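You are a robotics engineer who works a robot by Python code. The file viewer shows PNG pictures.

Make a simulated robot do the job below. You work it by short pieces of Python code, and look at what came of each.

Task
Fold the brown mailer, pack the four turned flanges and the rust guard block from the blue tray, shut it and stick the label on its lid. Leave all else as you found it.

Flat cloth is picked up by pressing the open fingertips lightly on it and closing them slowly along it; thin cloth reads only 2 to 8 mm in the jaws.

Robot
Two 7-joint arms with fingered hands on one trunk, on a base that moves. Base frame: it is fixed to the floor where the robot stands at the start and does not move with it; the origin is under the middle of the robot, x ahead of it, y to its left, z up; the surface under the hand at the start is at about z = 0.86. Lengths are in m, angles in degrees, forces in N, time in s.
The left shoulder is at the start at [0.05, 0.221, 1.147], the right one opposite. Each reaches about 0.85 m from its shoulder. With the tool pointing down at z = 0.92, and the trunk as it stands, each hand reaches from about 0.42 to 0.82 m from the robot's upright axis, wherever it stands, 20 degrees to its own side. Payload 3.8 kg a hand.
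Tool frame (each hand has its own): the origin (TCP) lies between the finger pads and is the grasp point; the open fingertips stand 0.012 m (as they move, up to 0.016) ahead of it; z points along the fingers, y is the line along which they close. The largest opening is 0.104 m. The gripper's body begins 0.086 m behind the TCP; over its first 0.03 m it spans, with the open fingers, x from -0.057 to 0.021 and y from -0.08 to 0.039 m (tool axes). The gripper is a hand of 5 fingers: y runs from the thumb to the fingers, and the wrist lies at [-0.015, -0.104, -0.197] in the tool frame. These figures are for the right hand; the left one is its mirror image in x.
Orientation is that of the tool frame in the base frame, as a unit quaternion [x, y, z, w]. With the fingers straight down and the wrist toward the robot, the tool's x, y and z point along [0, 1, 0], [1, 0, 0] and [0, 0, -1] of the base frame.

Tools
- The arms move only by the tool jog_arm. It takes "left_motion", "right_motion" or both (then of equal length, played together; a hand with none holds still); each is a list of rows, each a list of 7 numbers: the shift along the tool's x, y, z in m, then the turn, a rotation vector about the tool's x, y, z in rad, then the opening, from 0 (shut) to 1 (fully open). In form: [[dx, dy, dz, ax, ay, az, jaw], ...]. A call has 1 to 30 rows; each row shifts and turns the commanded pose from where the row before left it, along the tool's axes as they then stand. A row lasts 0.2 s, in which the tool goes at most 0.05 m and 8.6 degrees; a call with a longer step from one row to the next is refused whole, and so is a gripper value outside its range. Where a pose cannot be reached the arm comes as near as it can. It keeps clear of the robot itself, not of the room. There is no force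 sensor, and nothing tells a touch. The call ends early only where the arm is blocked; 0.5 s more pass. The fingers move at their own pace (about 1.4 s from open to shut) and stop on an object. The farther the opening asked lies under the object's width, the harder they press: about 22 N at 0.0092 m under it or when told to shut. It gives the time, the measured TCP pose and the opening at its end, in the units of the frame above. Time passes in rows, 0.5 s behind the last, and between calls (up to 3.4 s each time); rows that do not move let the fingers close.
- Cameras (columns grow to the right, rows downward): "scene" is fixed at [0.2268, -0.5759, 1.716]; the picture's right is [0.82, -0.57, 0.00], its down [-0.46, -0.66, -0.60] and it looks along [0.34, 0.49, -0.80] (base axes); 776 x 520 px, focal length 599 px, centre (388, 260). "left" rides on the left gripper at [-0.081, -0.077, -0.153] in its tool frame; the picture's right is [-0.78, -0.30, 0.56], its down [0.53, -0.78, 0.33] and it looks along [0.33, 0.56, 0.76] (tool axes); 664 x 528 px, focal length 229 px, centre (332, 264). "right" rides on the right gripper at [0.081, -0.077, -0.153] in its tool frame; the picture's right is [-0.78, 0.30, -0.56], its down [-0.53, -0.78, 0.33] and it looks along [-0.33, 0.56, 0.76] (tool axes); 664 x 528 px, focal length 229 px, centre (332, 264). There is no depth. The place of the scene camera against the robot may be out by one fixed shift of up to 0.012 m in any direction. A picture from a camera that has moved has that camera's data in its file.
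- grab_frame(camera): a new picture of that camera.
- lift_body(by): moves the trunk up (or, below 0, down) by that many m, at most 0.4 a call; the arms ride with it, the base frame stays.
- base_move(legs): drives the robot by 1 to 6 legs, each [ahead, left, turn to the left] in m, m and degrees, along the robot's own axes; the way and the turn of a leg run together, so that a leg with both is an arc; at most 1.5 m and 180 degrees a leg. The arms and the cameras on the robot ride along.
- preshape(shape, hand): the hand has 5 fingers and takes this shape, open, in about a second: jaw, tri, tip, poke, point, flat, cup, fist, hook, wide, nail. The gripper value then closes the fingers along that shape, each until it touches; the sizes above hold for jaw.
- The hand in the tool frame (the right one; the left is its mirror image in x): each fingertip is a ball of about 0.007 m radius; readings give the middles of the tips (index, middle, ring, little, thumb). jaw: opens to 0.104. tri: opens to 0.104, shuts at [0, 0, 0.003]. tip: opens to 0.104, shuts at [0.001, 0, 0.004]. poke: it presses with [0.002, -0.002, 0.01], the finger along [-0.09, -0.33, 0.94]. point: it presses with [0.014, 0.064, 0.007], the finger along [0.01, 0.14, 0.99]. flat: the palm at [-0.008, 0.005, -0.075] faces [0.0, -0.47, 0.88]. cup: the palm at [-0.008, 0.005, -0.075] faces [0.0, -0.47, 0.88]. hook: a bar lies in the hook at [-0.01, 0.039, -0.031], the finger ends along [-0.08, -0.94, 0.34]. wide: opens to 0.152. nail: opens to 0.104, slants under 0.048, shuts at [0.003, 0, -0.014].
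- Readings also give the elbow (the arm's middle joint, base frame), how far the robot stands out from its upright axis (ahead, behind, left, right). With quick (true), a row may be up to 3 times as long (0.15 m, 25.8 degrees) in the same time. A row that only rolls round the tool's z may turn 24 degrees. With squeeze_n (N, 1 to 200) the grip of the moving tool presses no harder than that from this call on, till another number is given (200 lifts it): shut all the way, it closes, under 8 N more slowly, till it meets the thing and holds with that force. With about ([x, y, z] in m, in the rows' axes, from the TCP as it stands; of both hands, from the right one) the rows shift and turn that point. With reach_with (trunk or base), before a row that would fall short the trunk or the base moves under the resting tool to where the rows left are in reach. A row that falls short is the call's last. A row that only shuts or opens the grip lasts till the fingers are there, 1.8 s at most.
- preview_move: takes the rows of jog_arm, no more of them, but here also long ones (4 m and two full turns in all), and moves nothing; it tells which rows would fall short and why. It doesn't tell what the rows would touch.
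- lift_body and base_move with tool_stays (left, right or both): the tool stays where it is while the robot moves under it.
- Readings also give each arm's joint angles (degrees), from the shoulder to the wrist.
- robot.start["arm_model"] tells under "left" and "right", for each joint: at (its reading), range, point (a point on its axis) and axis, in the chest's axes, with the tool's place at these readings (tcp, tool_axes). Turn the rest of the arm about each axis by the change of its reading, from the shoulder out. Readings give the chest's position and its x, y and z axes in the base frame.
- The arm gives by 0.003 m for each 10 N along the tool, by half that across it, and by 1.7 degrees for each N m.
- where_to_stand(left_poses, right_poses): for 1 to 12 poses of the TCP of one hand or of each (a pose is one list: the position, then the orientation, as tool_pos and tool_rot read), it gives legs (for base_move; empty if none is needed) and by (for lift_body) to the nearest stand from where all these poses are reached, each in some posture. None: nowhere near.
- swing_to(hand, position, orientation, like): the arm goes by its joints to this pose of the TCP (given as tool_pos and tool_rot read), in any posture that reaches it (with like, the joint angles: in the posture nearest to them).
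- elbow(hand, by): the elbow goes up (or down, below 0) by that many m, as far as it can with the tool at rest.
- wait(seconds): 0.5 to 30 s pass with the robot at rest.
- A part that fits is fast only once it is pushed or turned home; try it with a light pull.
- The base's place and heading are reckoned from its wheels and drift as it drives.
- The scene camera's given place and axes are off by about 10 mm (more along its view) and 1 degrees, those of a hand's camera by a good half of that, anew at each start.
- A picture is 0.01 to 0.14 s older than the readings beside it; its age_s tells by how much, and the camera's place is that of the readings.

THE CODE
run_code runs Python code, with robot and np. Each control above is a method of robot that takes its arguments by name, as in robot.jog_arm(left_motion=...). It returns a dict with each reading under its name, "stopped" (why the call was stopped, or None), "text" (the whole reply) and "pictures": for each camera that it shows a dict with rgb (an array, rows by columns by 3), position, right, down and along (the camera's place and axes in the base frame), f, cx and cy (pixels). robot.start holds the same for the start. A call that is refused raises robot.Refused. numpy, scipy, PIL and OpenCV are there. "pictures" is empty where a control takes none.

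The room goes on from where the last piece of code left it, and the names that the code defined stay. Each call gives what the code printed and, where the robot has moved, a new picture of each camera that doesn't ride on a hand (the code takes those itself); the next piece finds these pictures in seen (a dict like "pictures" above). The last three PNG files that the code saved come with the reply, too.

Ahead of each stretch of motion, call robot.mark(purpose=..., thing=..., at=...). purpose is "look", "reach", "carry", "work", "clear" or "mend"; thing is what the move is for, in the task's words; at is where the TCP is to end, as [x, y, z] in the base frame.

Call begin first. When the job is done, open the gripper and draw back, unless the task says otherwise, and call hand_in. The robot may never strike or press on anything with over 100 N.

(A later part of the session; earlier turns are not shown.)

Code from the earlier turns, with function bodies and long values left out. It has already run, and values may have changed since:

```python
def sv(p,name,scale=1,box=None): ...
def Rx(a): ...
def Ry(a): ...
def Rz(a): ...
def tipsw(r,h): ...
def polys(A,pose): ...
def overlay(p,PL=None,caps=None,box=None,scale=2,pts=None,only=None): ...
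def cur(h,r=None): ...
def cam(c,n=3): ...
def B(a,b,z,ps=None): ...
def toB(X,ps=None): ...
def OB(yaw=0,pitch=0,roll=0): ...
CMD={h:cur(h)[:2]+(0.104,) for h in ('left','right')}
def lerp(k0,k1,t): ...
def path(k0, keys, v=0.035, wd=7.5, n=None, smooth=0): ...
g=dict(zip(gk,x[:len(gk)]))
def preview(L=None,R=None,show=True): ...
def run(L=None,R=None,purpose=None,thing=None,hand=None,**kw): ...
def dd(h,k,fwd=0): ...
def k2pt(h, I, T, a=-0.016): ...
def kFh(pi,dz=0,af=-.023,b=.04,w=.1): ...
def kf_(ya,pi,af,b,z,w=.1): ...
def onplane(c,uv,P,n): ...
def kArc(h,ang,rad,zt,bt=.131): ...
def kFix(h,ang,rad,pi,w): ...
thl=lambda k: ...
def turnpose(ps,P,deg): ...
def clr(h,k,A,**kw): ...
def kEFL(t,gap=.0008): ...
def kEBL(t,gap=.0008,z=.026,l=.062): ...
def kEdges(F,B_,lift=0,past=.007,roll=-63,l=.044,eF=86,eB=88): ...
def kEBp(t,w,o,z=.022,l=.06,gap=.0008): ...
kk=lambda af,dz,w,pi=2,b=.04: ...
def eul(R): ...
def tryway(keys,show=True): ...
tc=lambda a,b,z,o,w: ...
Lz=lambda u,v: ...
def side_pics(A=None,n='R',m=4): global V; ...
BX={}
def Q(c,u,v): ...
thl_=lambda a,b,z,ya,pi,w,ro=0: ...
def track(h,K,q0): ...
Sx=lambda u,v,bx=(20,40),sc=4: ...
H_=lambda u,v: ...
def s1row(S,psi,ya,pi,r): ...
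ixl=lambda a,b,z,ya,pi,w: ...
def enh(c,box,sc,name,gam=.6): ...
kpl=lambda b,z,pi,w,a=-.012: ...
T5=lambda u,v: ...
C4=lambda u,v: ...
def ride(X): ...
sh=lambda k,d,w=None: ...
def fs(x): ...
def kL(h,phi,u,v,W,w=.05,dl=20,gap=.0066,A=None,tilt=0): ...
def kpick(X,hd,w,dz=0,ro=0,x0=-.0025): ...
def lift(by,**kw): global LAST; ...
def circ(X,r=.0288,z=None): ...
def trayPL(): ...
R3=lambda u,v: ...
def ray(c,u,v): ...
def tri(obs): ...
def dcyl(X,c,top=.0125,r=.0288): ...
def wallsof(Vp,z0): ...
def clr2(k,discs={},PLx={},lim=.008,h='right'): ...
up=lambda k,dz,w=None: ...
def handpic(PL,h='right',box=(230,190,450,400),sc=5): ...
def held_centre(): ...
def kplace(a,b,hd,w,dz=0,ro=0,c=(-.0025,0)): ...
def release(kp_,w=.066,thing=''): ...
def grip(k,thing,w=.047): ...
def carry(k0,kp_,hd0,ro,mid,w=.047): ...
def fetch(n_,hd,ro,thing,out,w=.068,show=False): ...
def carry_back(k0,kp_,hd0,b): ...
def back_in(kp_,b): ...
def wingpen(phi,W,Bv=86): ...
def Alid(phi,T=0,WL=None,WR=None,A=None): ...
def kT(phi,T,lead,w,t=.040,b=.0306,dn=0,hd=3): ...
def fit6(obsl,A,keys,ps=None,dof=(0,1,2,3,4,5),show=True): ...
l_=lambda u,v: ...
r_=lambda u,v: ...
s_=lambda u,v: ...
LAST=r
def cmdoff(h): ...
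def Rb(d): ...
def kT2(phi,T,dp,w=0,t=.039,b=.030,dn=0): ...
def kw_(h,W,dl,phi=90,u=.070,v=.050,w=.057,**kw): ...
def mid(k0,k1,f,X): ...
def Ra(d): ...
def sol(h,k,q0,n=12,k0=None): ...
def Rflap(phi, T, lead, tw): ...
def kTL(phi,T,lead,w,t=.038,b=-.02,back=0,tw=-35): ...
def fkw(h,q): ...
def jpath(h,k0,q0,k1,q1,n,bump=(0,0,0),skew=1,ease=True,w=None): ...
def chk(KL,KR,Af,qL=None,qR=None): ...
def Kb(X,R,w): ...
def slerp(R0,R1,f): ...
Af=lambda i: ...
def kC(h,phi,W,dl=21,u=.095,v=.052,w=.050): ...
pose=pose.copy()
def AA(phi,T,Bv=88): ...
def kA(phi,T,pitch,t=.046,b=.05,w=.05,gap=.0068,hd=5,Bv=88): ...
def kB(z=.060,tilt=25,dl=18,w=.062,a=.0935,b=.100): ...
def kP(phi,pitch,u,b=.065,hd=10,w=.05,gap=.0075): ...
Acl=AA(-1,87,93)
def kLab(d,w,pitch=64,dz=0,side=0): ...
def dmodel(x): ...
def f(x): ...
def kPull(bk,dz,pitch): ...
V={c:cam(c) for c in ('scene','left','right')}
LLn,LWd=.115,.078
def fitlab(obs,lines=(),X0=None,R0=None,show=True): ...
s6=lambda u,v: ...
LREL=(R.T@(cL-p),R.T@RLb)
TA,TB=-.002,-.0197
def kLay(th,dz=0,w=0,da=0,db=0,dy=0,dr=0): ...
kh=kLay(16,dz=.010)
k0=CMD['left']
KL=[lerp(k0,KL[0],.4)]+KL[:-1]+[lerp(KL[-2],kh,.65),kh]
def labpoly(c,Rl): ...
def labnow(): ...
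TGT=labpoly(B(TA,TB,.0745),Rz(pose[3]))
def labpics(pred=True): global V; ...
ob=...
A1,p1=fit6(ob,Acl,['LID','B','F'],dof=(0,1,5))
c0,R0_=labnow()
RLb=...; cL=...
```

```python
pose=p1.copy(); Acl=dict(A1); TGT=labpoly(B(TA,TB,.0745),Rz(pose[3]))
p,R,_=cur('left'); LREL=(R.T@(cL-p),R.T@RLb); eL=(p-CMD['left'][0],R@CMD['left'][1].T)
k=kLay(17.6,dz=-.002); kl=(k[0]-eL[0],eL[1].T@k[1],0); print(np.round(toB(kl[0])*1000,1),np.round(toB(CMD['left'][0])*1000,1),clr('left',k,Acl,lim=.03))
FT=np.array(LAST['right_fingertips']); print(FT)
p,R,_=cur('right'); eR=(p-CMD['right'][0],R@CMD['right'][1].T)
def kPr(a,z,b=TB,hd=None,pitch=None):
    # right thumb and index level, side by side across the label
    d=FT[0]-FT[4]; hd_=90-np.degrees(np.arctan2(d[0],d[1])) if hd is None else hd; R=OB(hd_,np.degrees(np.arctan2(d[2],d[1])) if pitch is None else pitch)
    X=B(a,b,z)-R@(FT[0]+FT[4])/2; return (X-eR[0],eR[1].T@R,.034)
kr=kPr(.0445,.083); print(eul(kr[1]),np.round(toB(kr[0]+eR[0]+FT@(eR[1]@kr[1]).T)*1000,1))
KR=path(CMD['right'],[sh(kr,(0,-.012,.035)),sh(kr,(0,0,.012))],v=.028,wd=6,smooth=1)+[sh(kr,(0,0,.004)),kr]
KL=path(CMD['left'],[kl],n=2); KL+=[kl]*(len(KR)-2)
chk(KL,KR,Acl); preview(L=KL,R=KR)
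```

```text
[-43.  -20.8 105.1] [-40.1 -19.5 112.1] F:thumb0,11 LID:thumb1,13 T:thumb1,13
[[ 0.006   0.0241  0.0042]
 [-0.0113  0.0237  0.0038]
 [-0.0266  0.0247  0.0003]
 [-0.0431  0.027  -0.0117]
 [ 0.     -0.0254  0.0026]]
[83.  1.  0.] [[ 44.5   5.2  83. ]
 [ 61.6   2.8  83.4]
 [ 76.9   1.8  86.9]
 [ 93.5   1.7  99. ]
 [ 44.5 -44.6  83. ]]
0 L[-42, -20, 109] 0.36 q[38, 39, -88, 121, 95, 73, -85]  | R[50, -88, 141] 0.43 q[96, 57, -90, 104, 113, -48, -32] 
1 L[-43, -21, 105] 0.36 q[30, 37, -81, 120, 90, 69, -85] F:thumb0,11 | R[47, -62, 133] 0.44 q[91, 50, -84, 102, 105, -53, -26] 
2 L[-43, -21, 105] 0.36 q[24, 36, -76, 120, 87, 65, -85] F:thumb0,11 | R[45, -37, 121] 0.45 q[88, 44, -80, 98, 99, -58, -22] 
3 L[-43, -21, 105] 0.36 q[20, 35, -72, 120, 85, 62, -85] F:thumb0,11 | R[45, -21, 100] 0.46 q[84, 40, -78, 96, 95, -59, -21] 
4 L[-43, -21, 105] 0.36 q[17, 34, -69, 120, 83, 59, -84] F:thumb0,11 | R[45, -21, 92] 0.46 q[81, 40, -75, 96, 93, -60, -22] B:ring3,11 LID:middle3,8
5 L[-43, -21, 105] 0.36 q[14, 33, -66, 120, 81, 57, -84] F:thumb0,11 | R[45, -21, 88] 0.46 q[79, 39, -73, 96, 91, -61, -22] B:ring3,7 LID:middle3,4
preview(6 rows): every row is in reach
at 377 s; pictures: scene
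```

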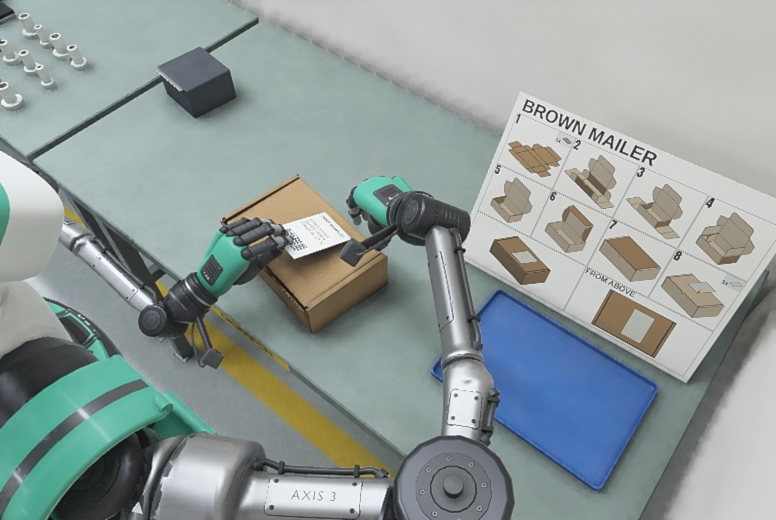

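```python
KL=[up(kl,.0055),up(kl,.0025)]+[kl]*(len(KR)-2)
r=run(L=KL,R=KR,purpose='carry',thing='label',hand='left')
print('right',np.round(toB(tipsw(LAST,'right'))*1000,1).tolist())
def labpics(pred=True):
    global V
    V={c:cam(c) for c in ('scene','left','right')}; PL={'lid':polys(Acl,pose)['LID'],'t':TGT}
    if pred: PL['l']=labpoly(*labnow())
    for c,bx,sc in (('scene',(200,160,420,345),5),('left',(230,170,520,430),4),('right',(120,140,440,440),3)):
        sv(overlay(V[c],PL,None,bx,sc),c+'.png'); BX[c]=(bx,sc)
labpics()
```

```text
left tcp [-43.2 -19.5 104.7] err [-0.2  1.3 -0.4] rot [0.1 0.2 0.2] w 0.0001 q [ 49  37 -99 120 100  82 -84]
right tcp [ 45.2 -21.1  93.7] err [0.4 0.2 5.5] rot [ 0.  -0.9 -0.4] w 0.0359 q [ 107   39 -108   96  114  -42  -26]
t 378.7 stopped None chest z 1.1806
right [[42.2, 3.6, 90.1], [59.3, 1.1, 90.7], [74.6, 0.2, 94.3], [91.1, 0.1, 106.5], [42.2, -46.3, 90.4]]
at 379 s; pictures: scene, scene.png, left.png, right.png
```

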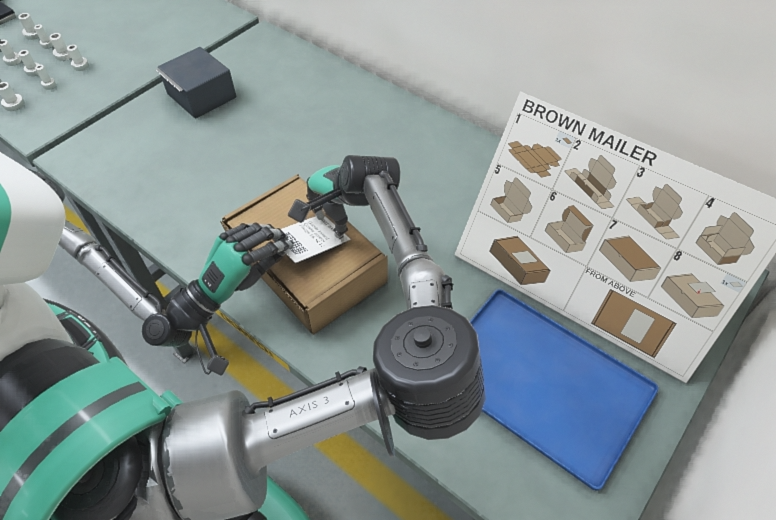

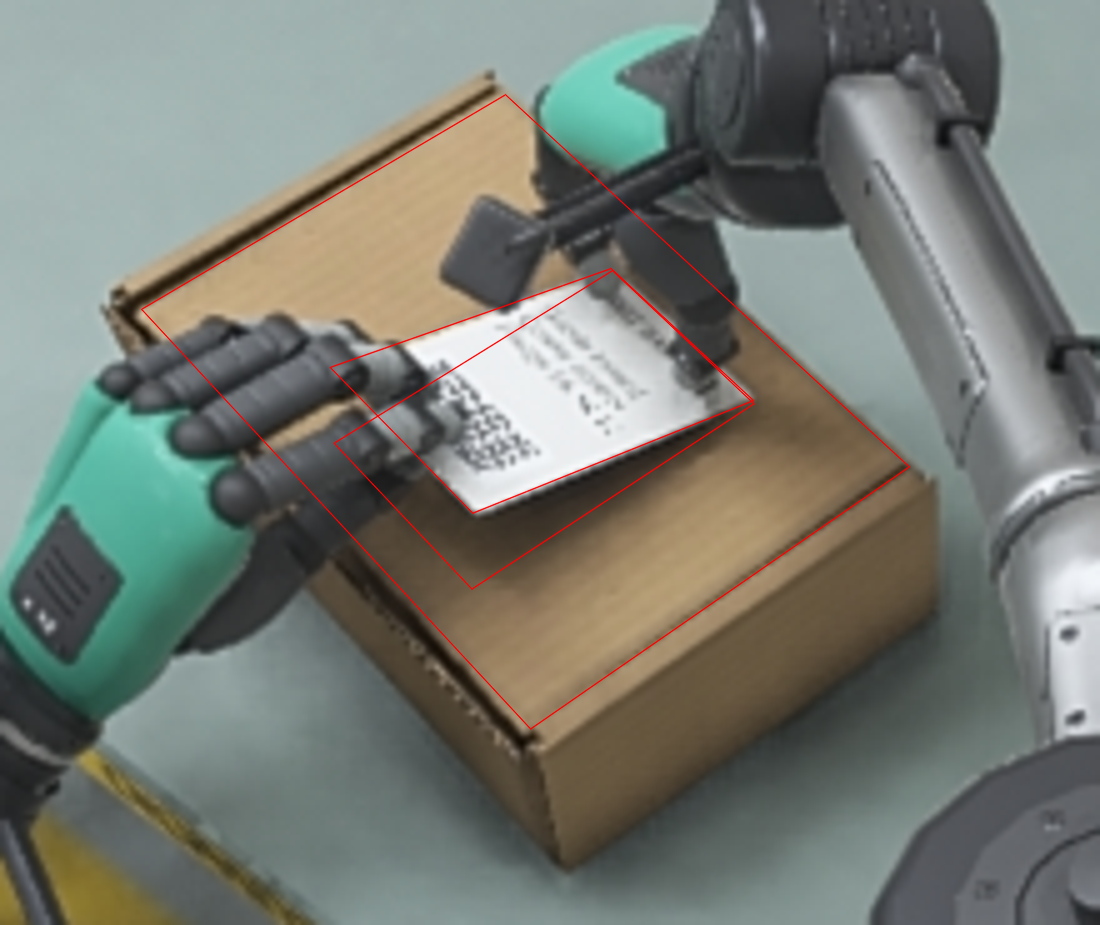

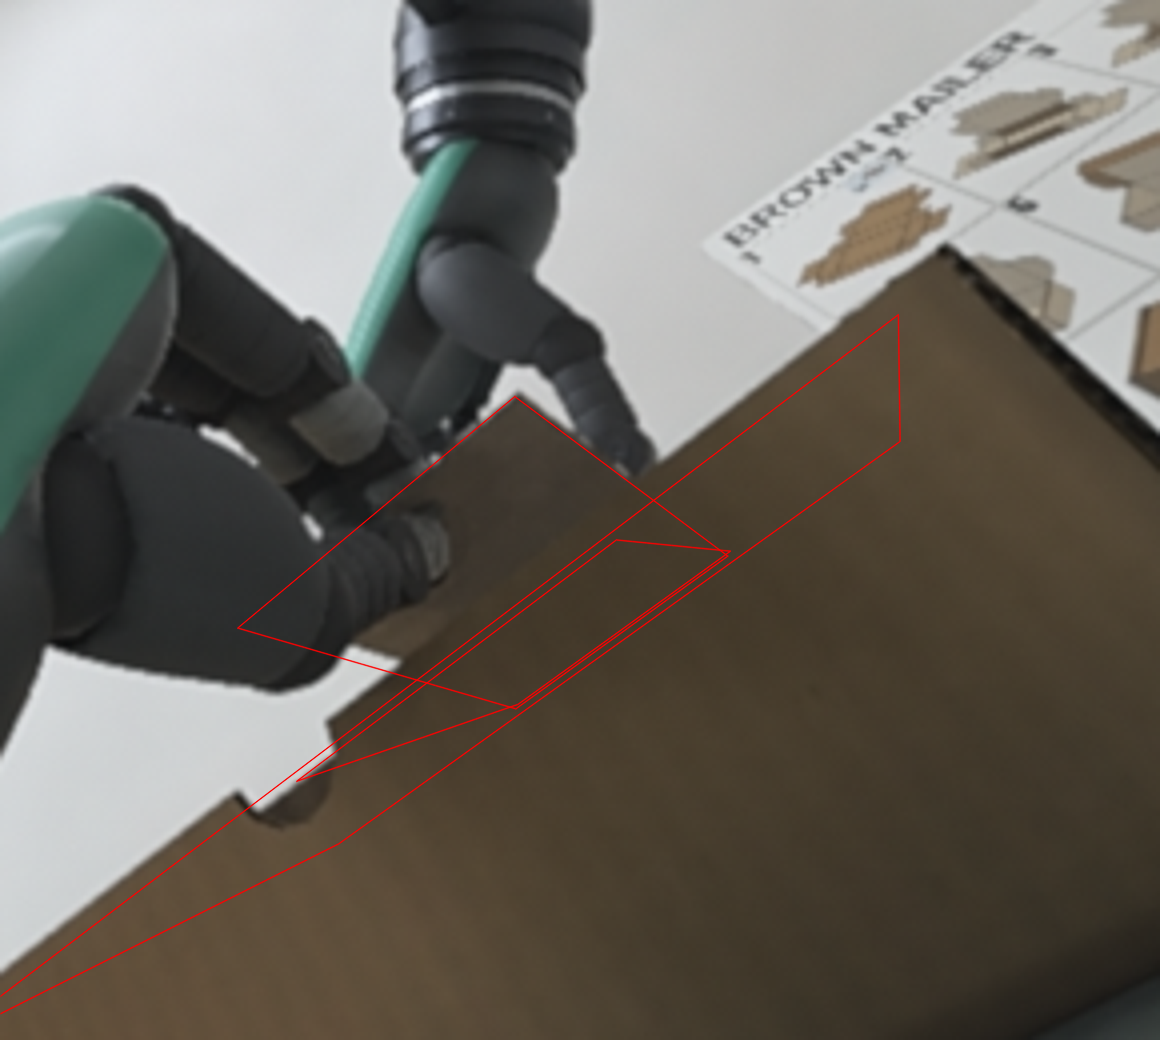

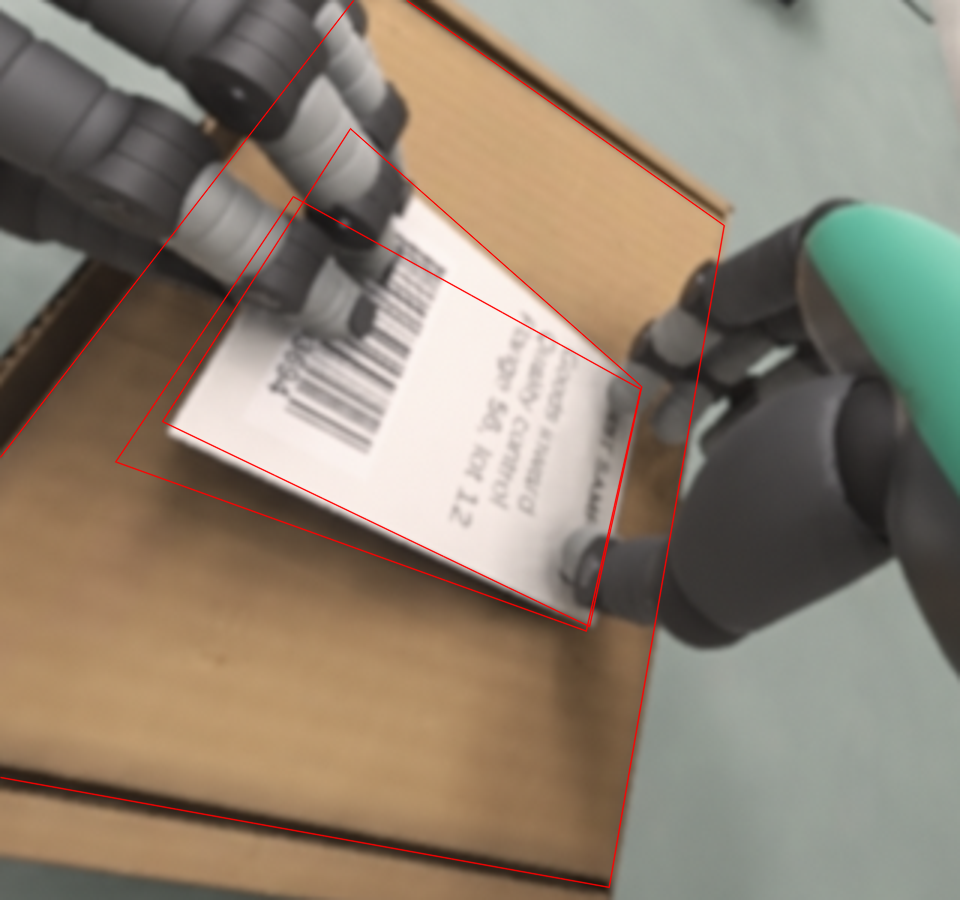

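```python
k0=CMD['left']
KL=[sh(k0,(-.001,0,0),.014),sh(k0,(-.008,0,.001),.018),sh(k0,(-.018,0,.002),.02),sh(k0,(-.03,0,.004),.02),sh(k0,(-.04,.012,.014),.024),sh(k0,(-.043,.04,.028),.03),sh(k0,(-.043,.075,.038),.036),sh(k0,(-.043,.105,.042),.04)]
chk(KL,None,Acl)
r=run(L=KL,purpose='clear',thing='label',hand='left')
print('right',np.round(toB(tipsw(LAST,'right'))*1000,1).tolist())
labpics(False)
```

```text
0 L[-44, -21, 105] 0.36 q[37, 38, -88, 120, 94, 74, -85] F:thumb1,10 LID:thumb1,9 T:thumb1,10
1 L[-51, -21, 106] 0.36 q[29, 38, -81, 121, 90, 69, -86] F:thumb1,9 LID:thumb1,8 T:thumb1,9
2 L[-61, -21, 107] 0.35 q[23, 37, -77, 123, 86, 66, -86] F:thumb1,9 LID:thumb1,9 T:thumb1,9
3 L[-73, -21, 109] 0.34 q[17, 37, -73, 124, 83, 64, -87] F:thumb1,11
4 L[-83, -9, 119] 0.33 q[13, 40, -69, 128, 81, 61, -87] 
5 L[-86, 19, 133] 0.30 q[9, 45, -64, 133, 82, 59, -85] 
6 L[-86, 54, 143] 0.29 q[7, 53, -59, 137, 84, 59, -81] 
7 L[-86, 84, 147] 0.28 q[4, 59, -54, 138, 85, 59, -75] 
left tcp [-85.8  82.2 148.2] err [ 0.2 -2.   1.1] rot [ 0.1  0.2 -0.2] w 0.0398 q [  51   64 -102  138   96   80  -76]
right tcp [ 46.2 -21.4  87.5] err [ 1.4  0.  -0.7] rot [ 0.1 -0.8 -0.3] w 0.0341 q [ 106   39 -108   96  113  -41  -27]
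t 380.7 stopped None chest z 1.1817
right [[43.1, 3.4, 84.0], [60.3, 0.9, 84.5], [75.5, 0.0, 88.1], [92.1, -0.0, 100.3], [43.3, -46.1, 83.7]]
at 381 s; pictures: scene, scene.png, left.png, right.png
```

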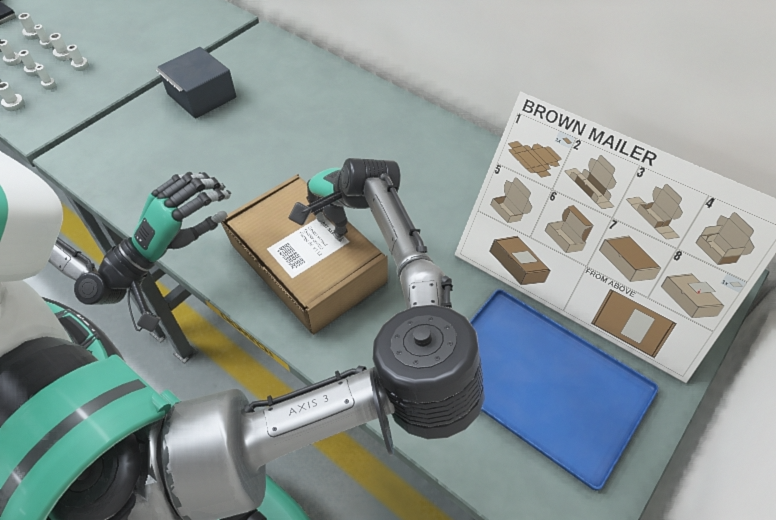

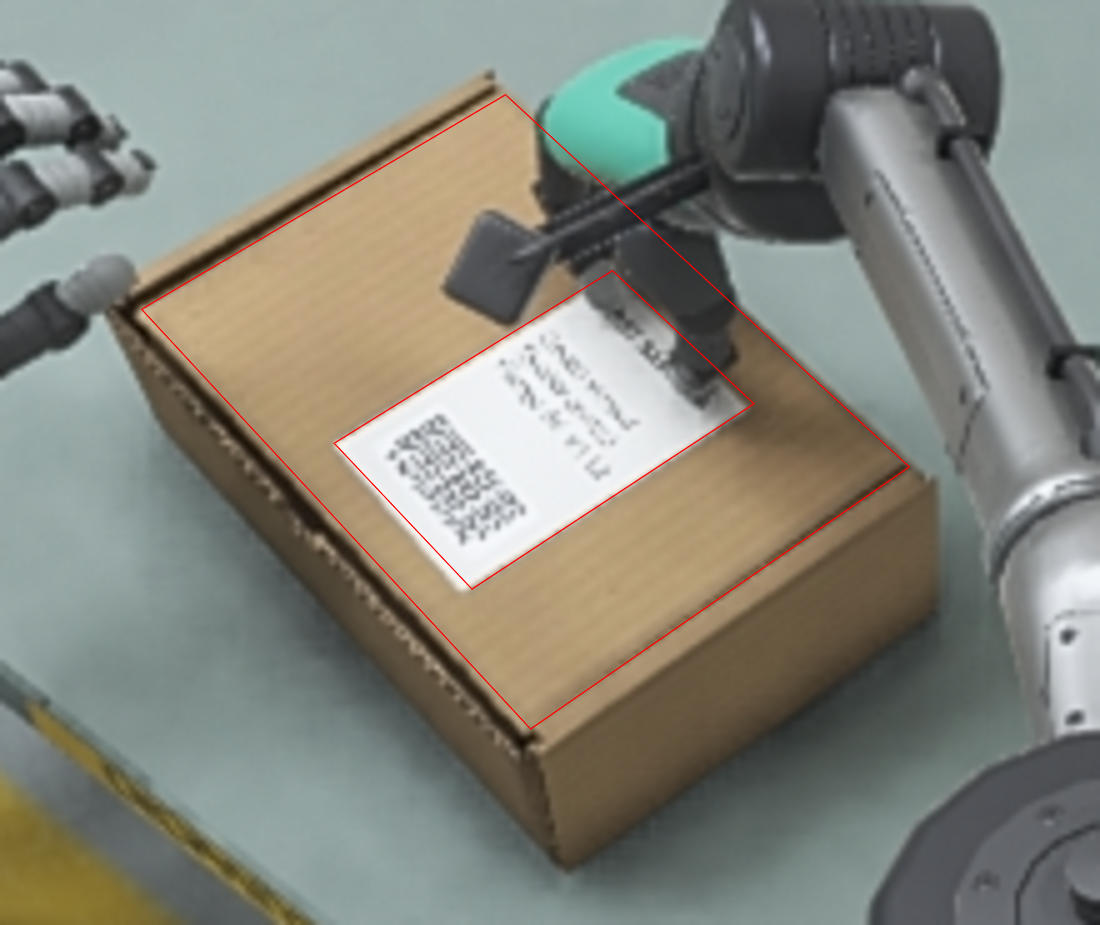

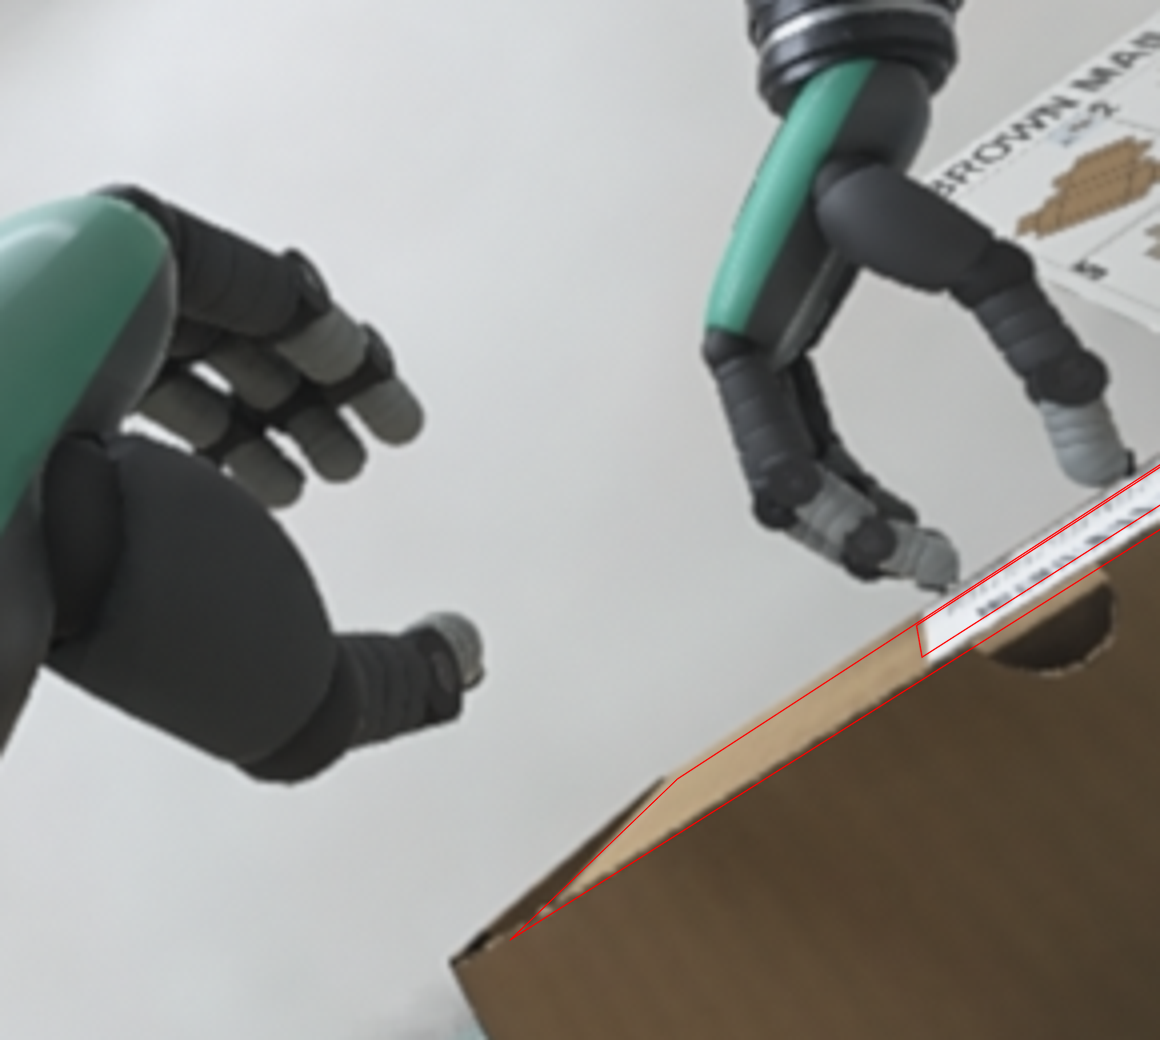

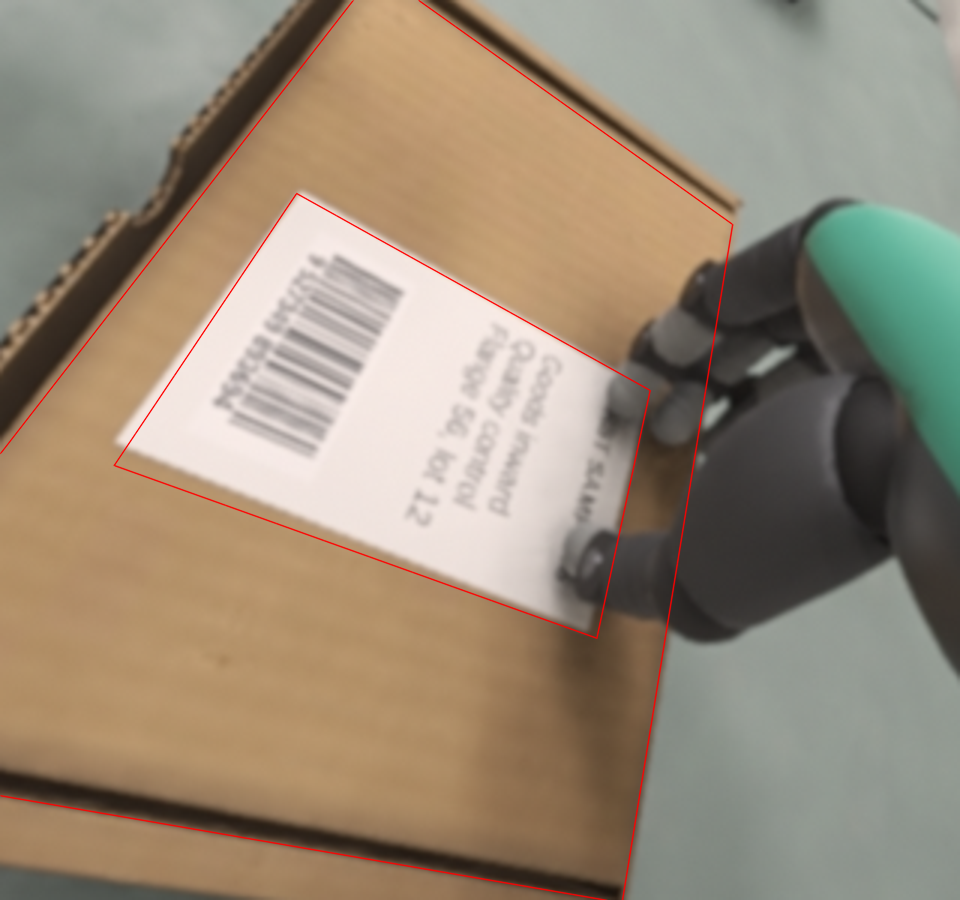

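```python
def kw2(k,w): return (k[0],k[1],w)
P_=lambda a,z,w=.034: kw2(kPr(a,z),w)
KR=[P_(.0445,.0805),P_(.0445,.0795),P_(.0445,.0795),P_(.0445,.0795),P_(.043,.090),P_(.022,.096,.022),P_(-.002,.091,.014),P_(-.005,.083,.014),P_(-.005,.078,.014),P_(-.005,.078,.014),P_(-.005,.078,.014)]
r=run(R=KR,purpose='work',thing='label',hand='right')
print('right',np.round(toB(tipsw(LAST,'right'))*1000,1).tolist())
labpics(False)
```

```text
left tcp [-85.9  82.3 147.8] err [ 0.1 -1.9  0.7] rot [-0.  0.  0.] w 0.0407 q [  51   64 -102  138   96   80  -76]
right tcp [ -2.6 -18.3  85.5] err [2.1 3.  2.3] rot [ 0.5 -0.8 -0.2] w 0.0137 q [ 110   42 -112  108  106  -37  -16]
t 383.4 stopped None chest z 1.1821
right [[-6.9, -3.1, 82.4], [10.4, -5.3, 82.7], [26.4, -8.3, 85.8], [41.0, -6.7, 98.2], [-4.4, -30.6, 83.2]]
at 383 s; pictures: scene, scene.png, left.png, right.png
```

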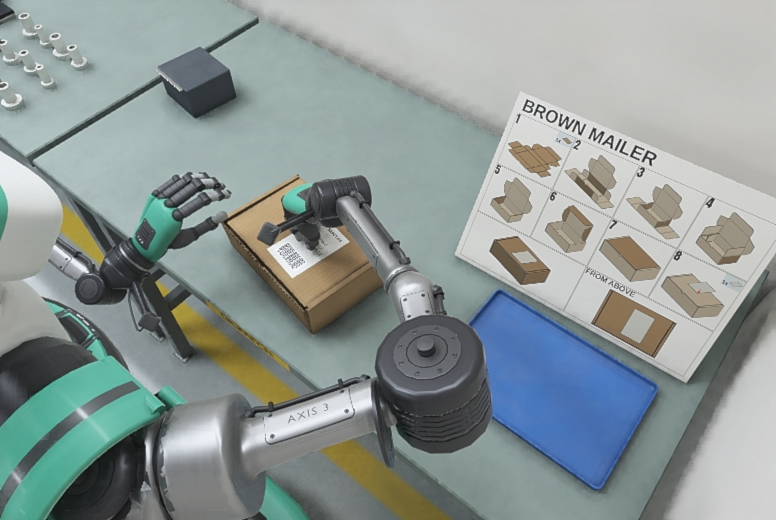

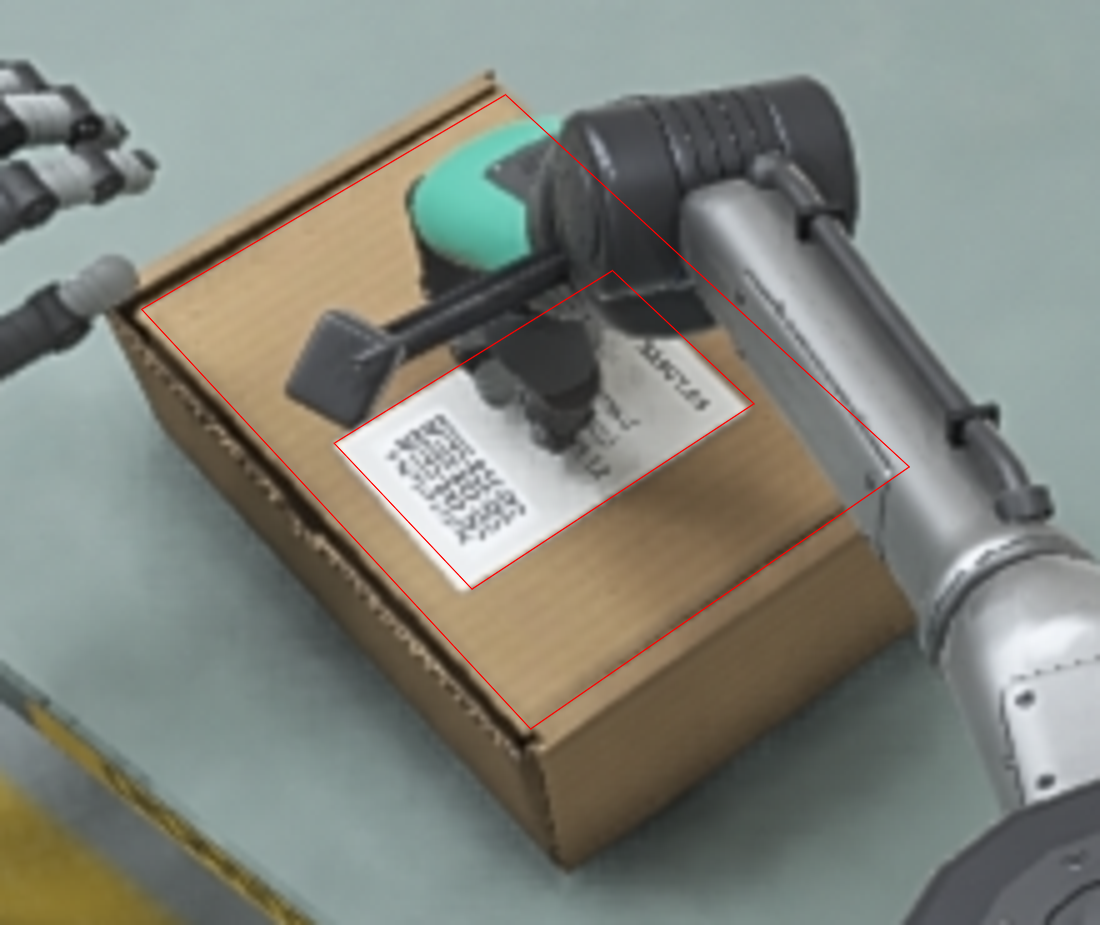

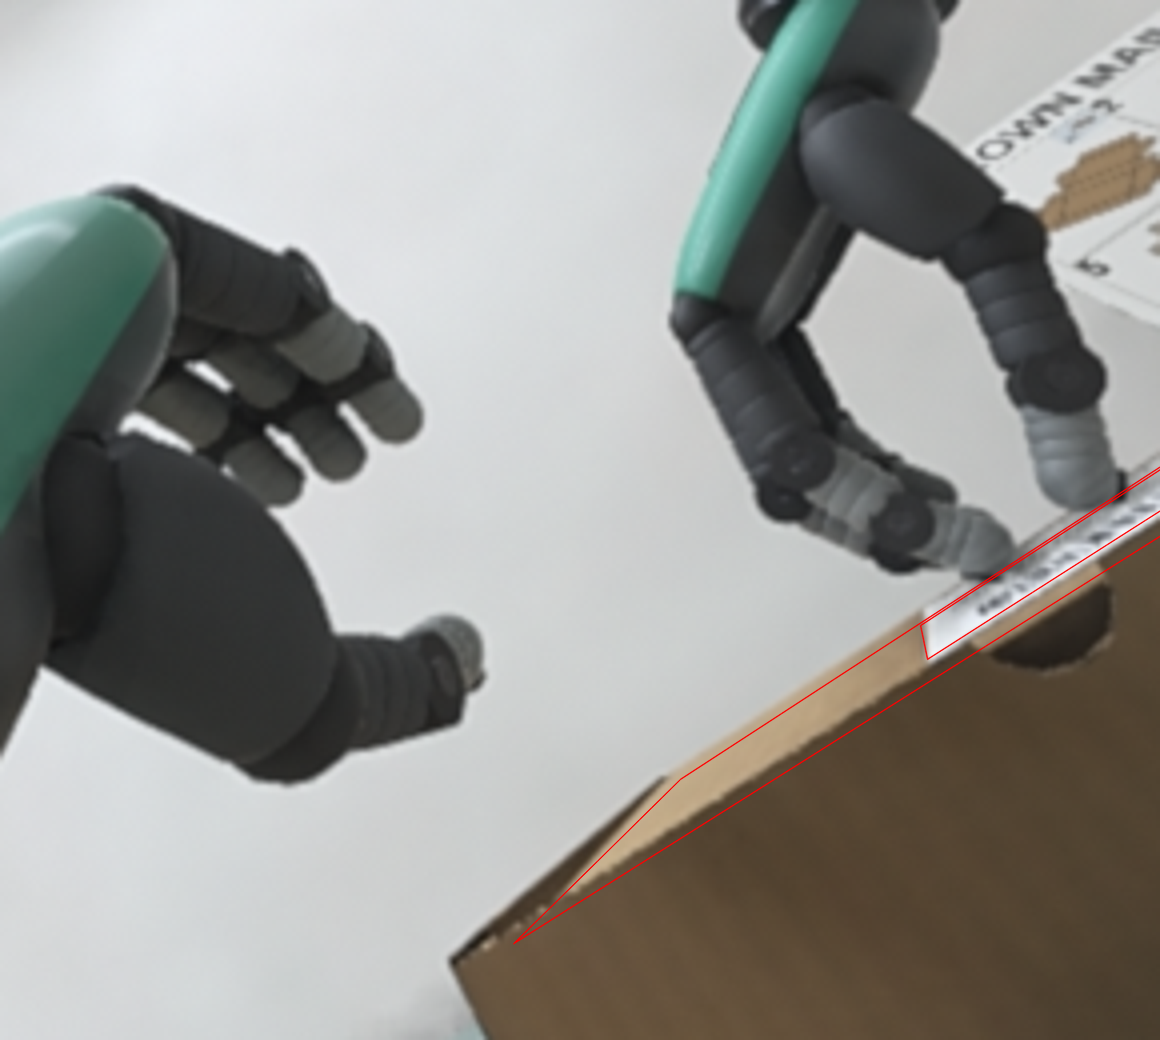

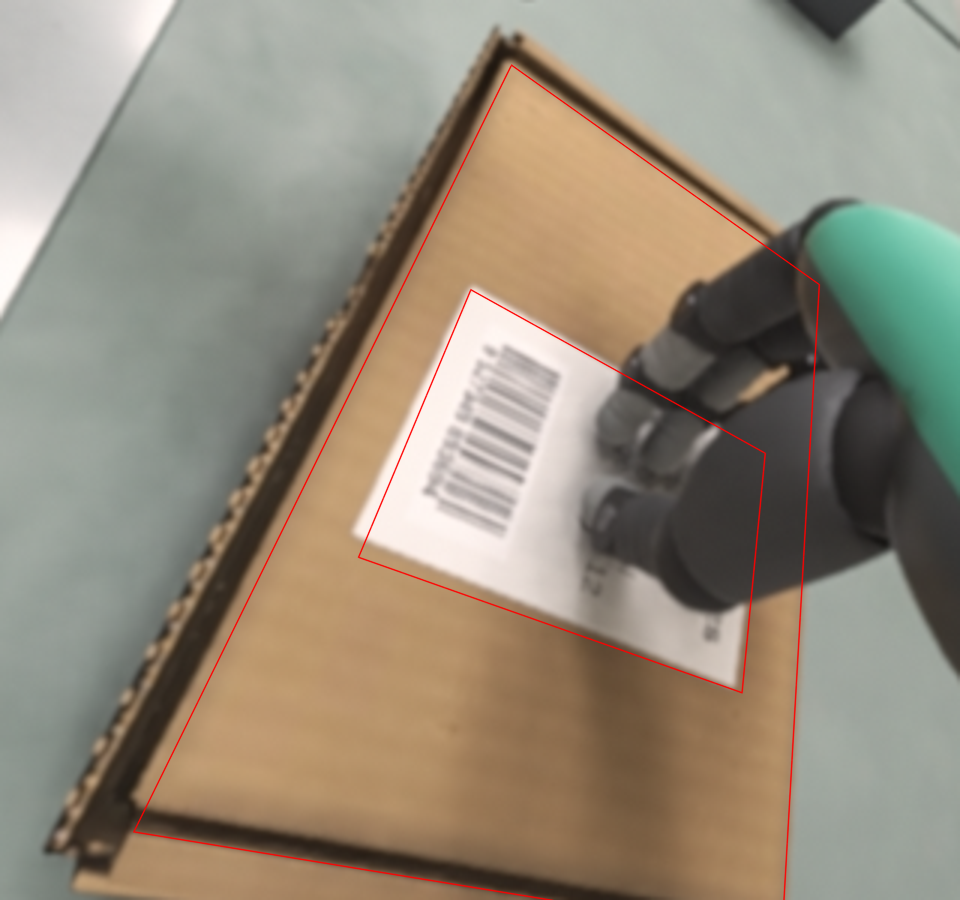

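```python
Vb={c:V[c] for c in V}
KR=[P_(-.007,.090,.018),P_(-.024,.095,.03),P_(-.040,.090),P_(-.042,.082),P_(-.042,.0775),P_(-.042,.0775),P_(-.042,.0775),P_(-.042,.0805),P_(-.047,.0805),P_(-.052,.0805)]
chk(None,KR[-2:],Acl)
r=run(R=KR,purpose='work',thing='label',hand='right')
print('right',np.round(toB(tipsw(LAST,'right'))*1000,1).tolist())
labpics(False)
```

```text
0 | R[-47, -21, 86] 0.38 q[101, 47, -101, 117, 93, -43, -5] LID:middle3,3
1 | R[-52, -21, 86] 0.37 q[94, 48, -93, 118, 89, -48, -4] LID:middle3,3
left tcp [-85.5  81.9 148. ] err [ 0.5 -2.3  0.9] rot [0.  0.1 0.1] w 0.0407 q [  52   64 -102  138   96   80  -76]
right tcp [-49.3 -22.3  85.3] err [ 2.4 -0.9 -0.4] rot [ 0.1 -0.8 -0.2] w 0.0347 q [ 115   44 -116  118   98  -34   -5]
t 385.7 stopped None chest z 1.1811
right [[-52.4, 3.1, 81.9], [-35.4, -0.2, 82.5], [-19.6, -0.4, 85.0], [-4.7, -1.8, 98.3], [-51.6, -45.5, 81.9]]
at 386 s; pictures: scene, scene.png, left.png, right.png
```

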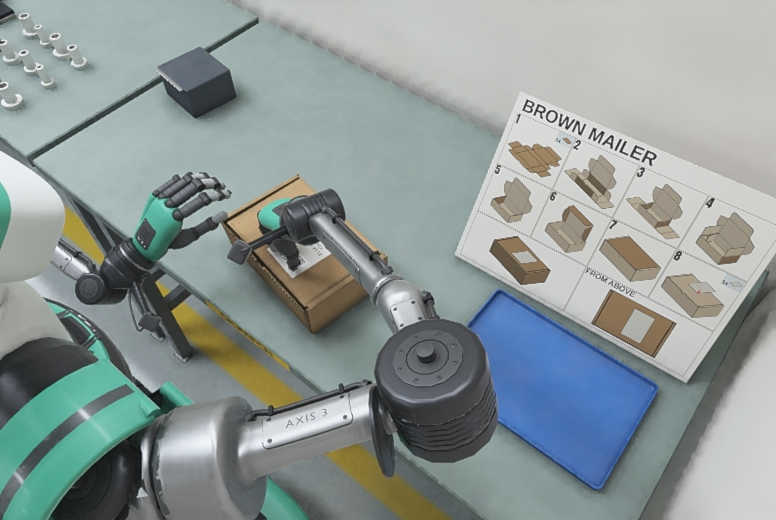

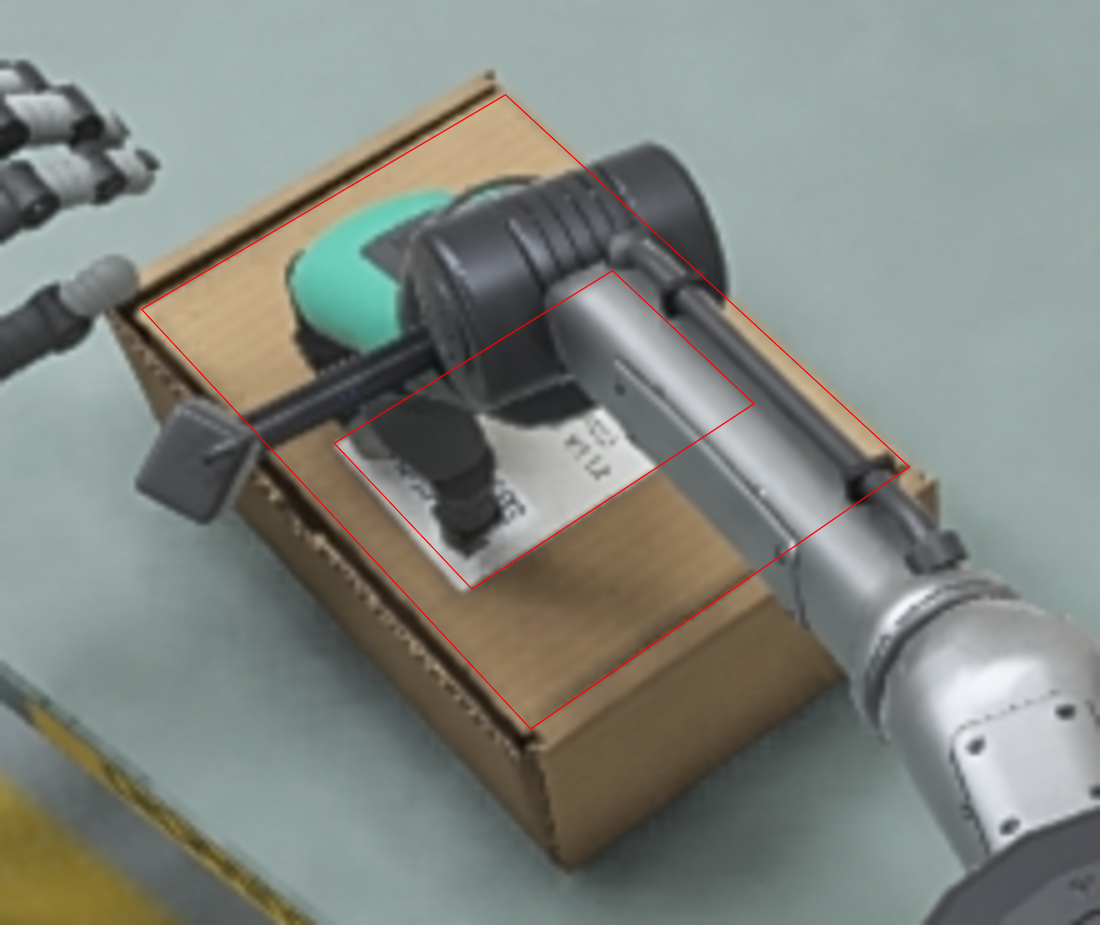

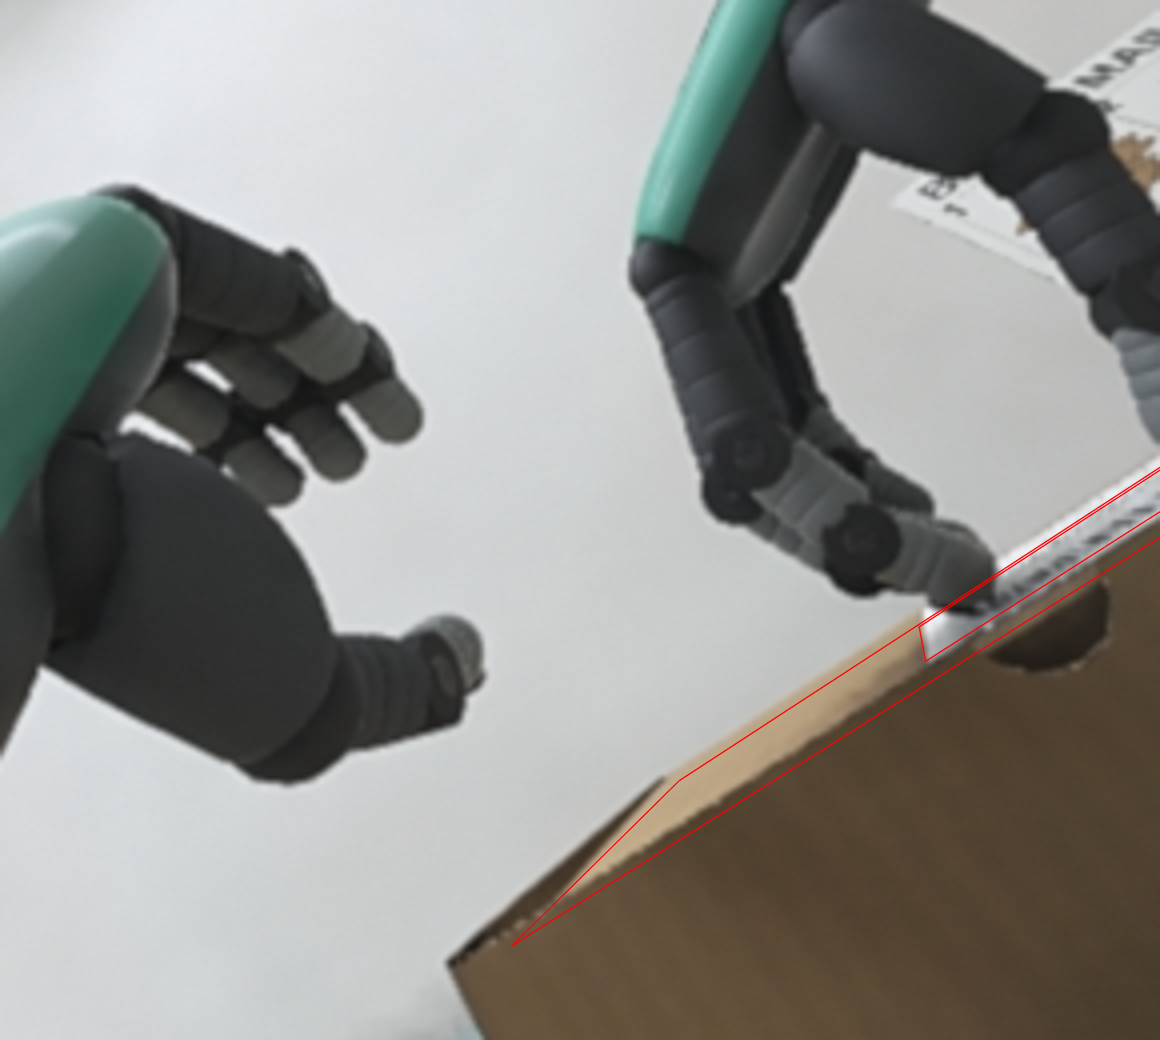

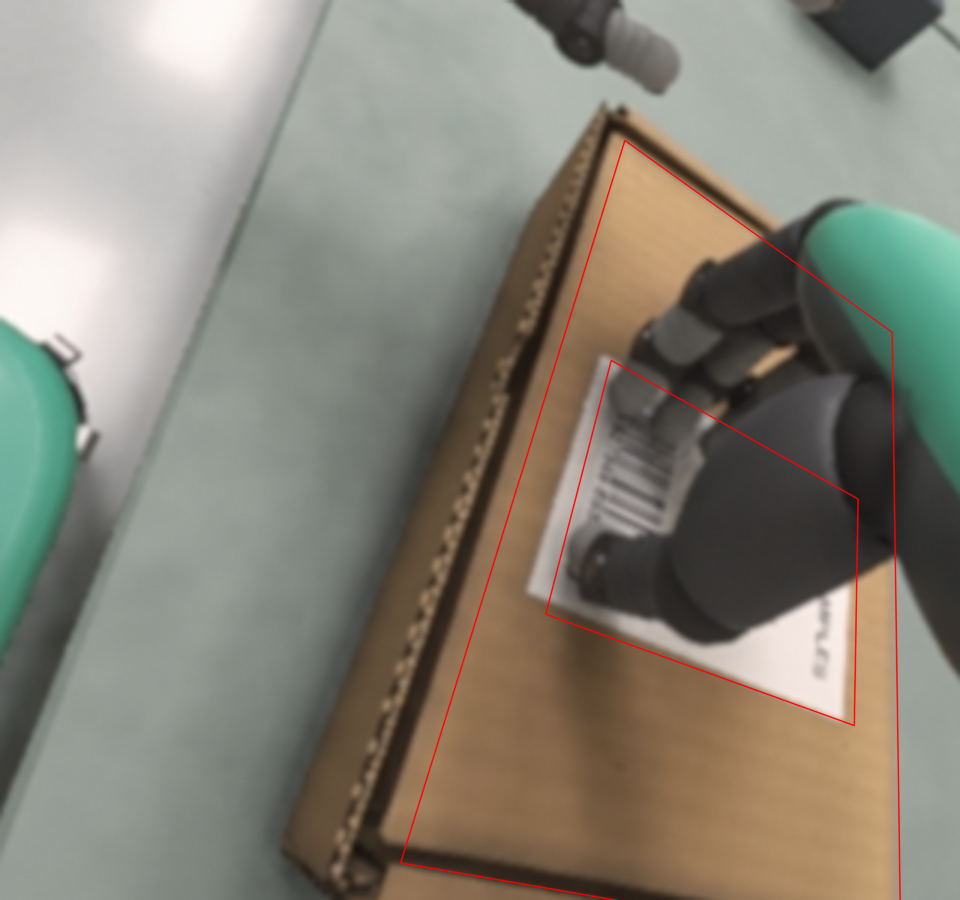

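```python
k0=CMD['right']; kend=Kb((-20,-235,215),OB(78,22),.104)
KR=[up(k0,.012)]+path(up(k0,.012),[sh(k0,(.012,-.025,.075),.06),kend],v=.04,smooth=1)
k0=CMD['left']; KL=path(k0,[sh(k0,(.005,.16,.055),.104)],n=len(KR))
chk(KL,KR,Acl)
r=run(L=KL,R=KR,purpose='clear',thing='brown mailer',hand='right')
V={c:cam(c) for c in ('scene','left','right')}
sv(V['scene'],'s.png',5,(200,160,420,345)); sv(V['right'],'r.png',1.6); sv(V['left'],'l.png',1.6)
```

```text
0 L[-85, 104, 154] 0.27 q[43, 69, -91, 139, 94, 75, -72]  | R[-52, -21, 98] 0.37 q[103, 47, -101, 118, 94, -44, -4] 
1 L[-85, 124, 161] 0.27 q[37, 74, -84, 140, 93, 72, -68]  | R[-45, -35, 132] 0.37 q[98, 50, -90, 118, 96, -52, -7] 
2 L[-84, 144, 168] 0.26 q[33, 79, -78, 141, 93, 70, -64]  | R[-40, -60, 156] 0.36 q[94, 55, -82, 120, 99, -56, -10] 
3 L[-84, 164, 175] 0.26 q[31, 83, -74, 141, 94, 70, -60]  | R[-35, -92, 174] 0.35 q[90, 63, -75, 122, 103, -57, -15] 
4 L[-83, 184, 181] 0.26 q[29, 88, -71, 141, 94, 69, -55]  | R[-31, -128, 184] 0.35 q[84, 71, -69, 124, 109, -56, -23] 
5 L[-82, 204, 188] 0.26 q[28, 92, -69, 141, 94, 69, -51]  | R[-27, -164, 194] 0.34 q[79, 79, -63, 124, 117, -54, -32] 
6 L[-82, 224, 195] 0.27 q[29, 96, -68, 140, 95, 69, -46]  | R[-24, -199, 205] 0.35 q[75, 87, -60, 123, 128, -53, -42] 
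7 L[-81, 244, 202] 0.27 q[29, 100, -67, 139, 95, 69, -41]  | R[-20, -235, 215] 0.36 q[74, 94, -61, 121, 139, -53, -53] 
left tcp [-81.8 246.1 202.1] err [-0.7  1.9  0. ] rot [0.1 0.2 0. ] w 0.0982 q [ 58  99 -95 140  92  65 -41]
right tcp [ -20.3 -236.6  214.2] err [-0.3 -1.6 -0.8] rot [ 0.4 -0.7 -0.1] w 0.0977 q [ 114   94 -100  122  136  -54  -52]
t 388.1 stopped None chest z 1.1815
at 391 s; pictures: scene, s.png, r.png, l.png
```

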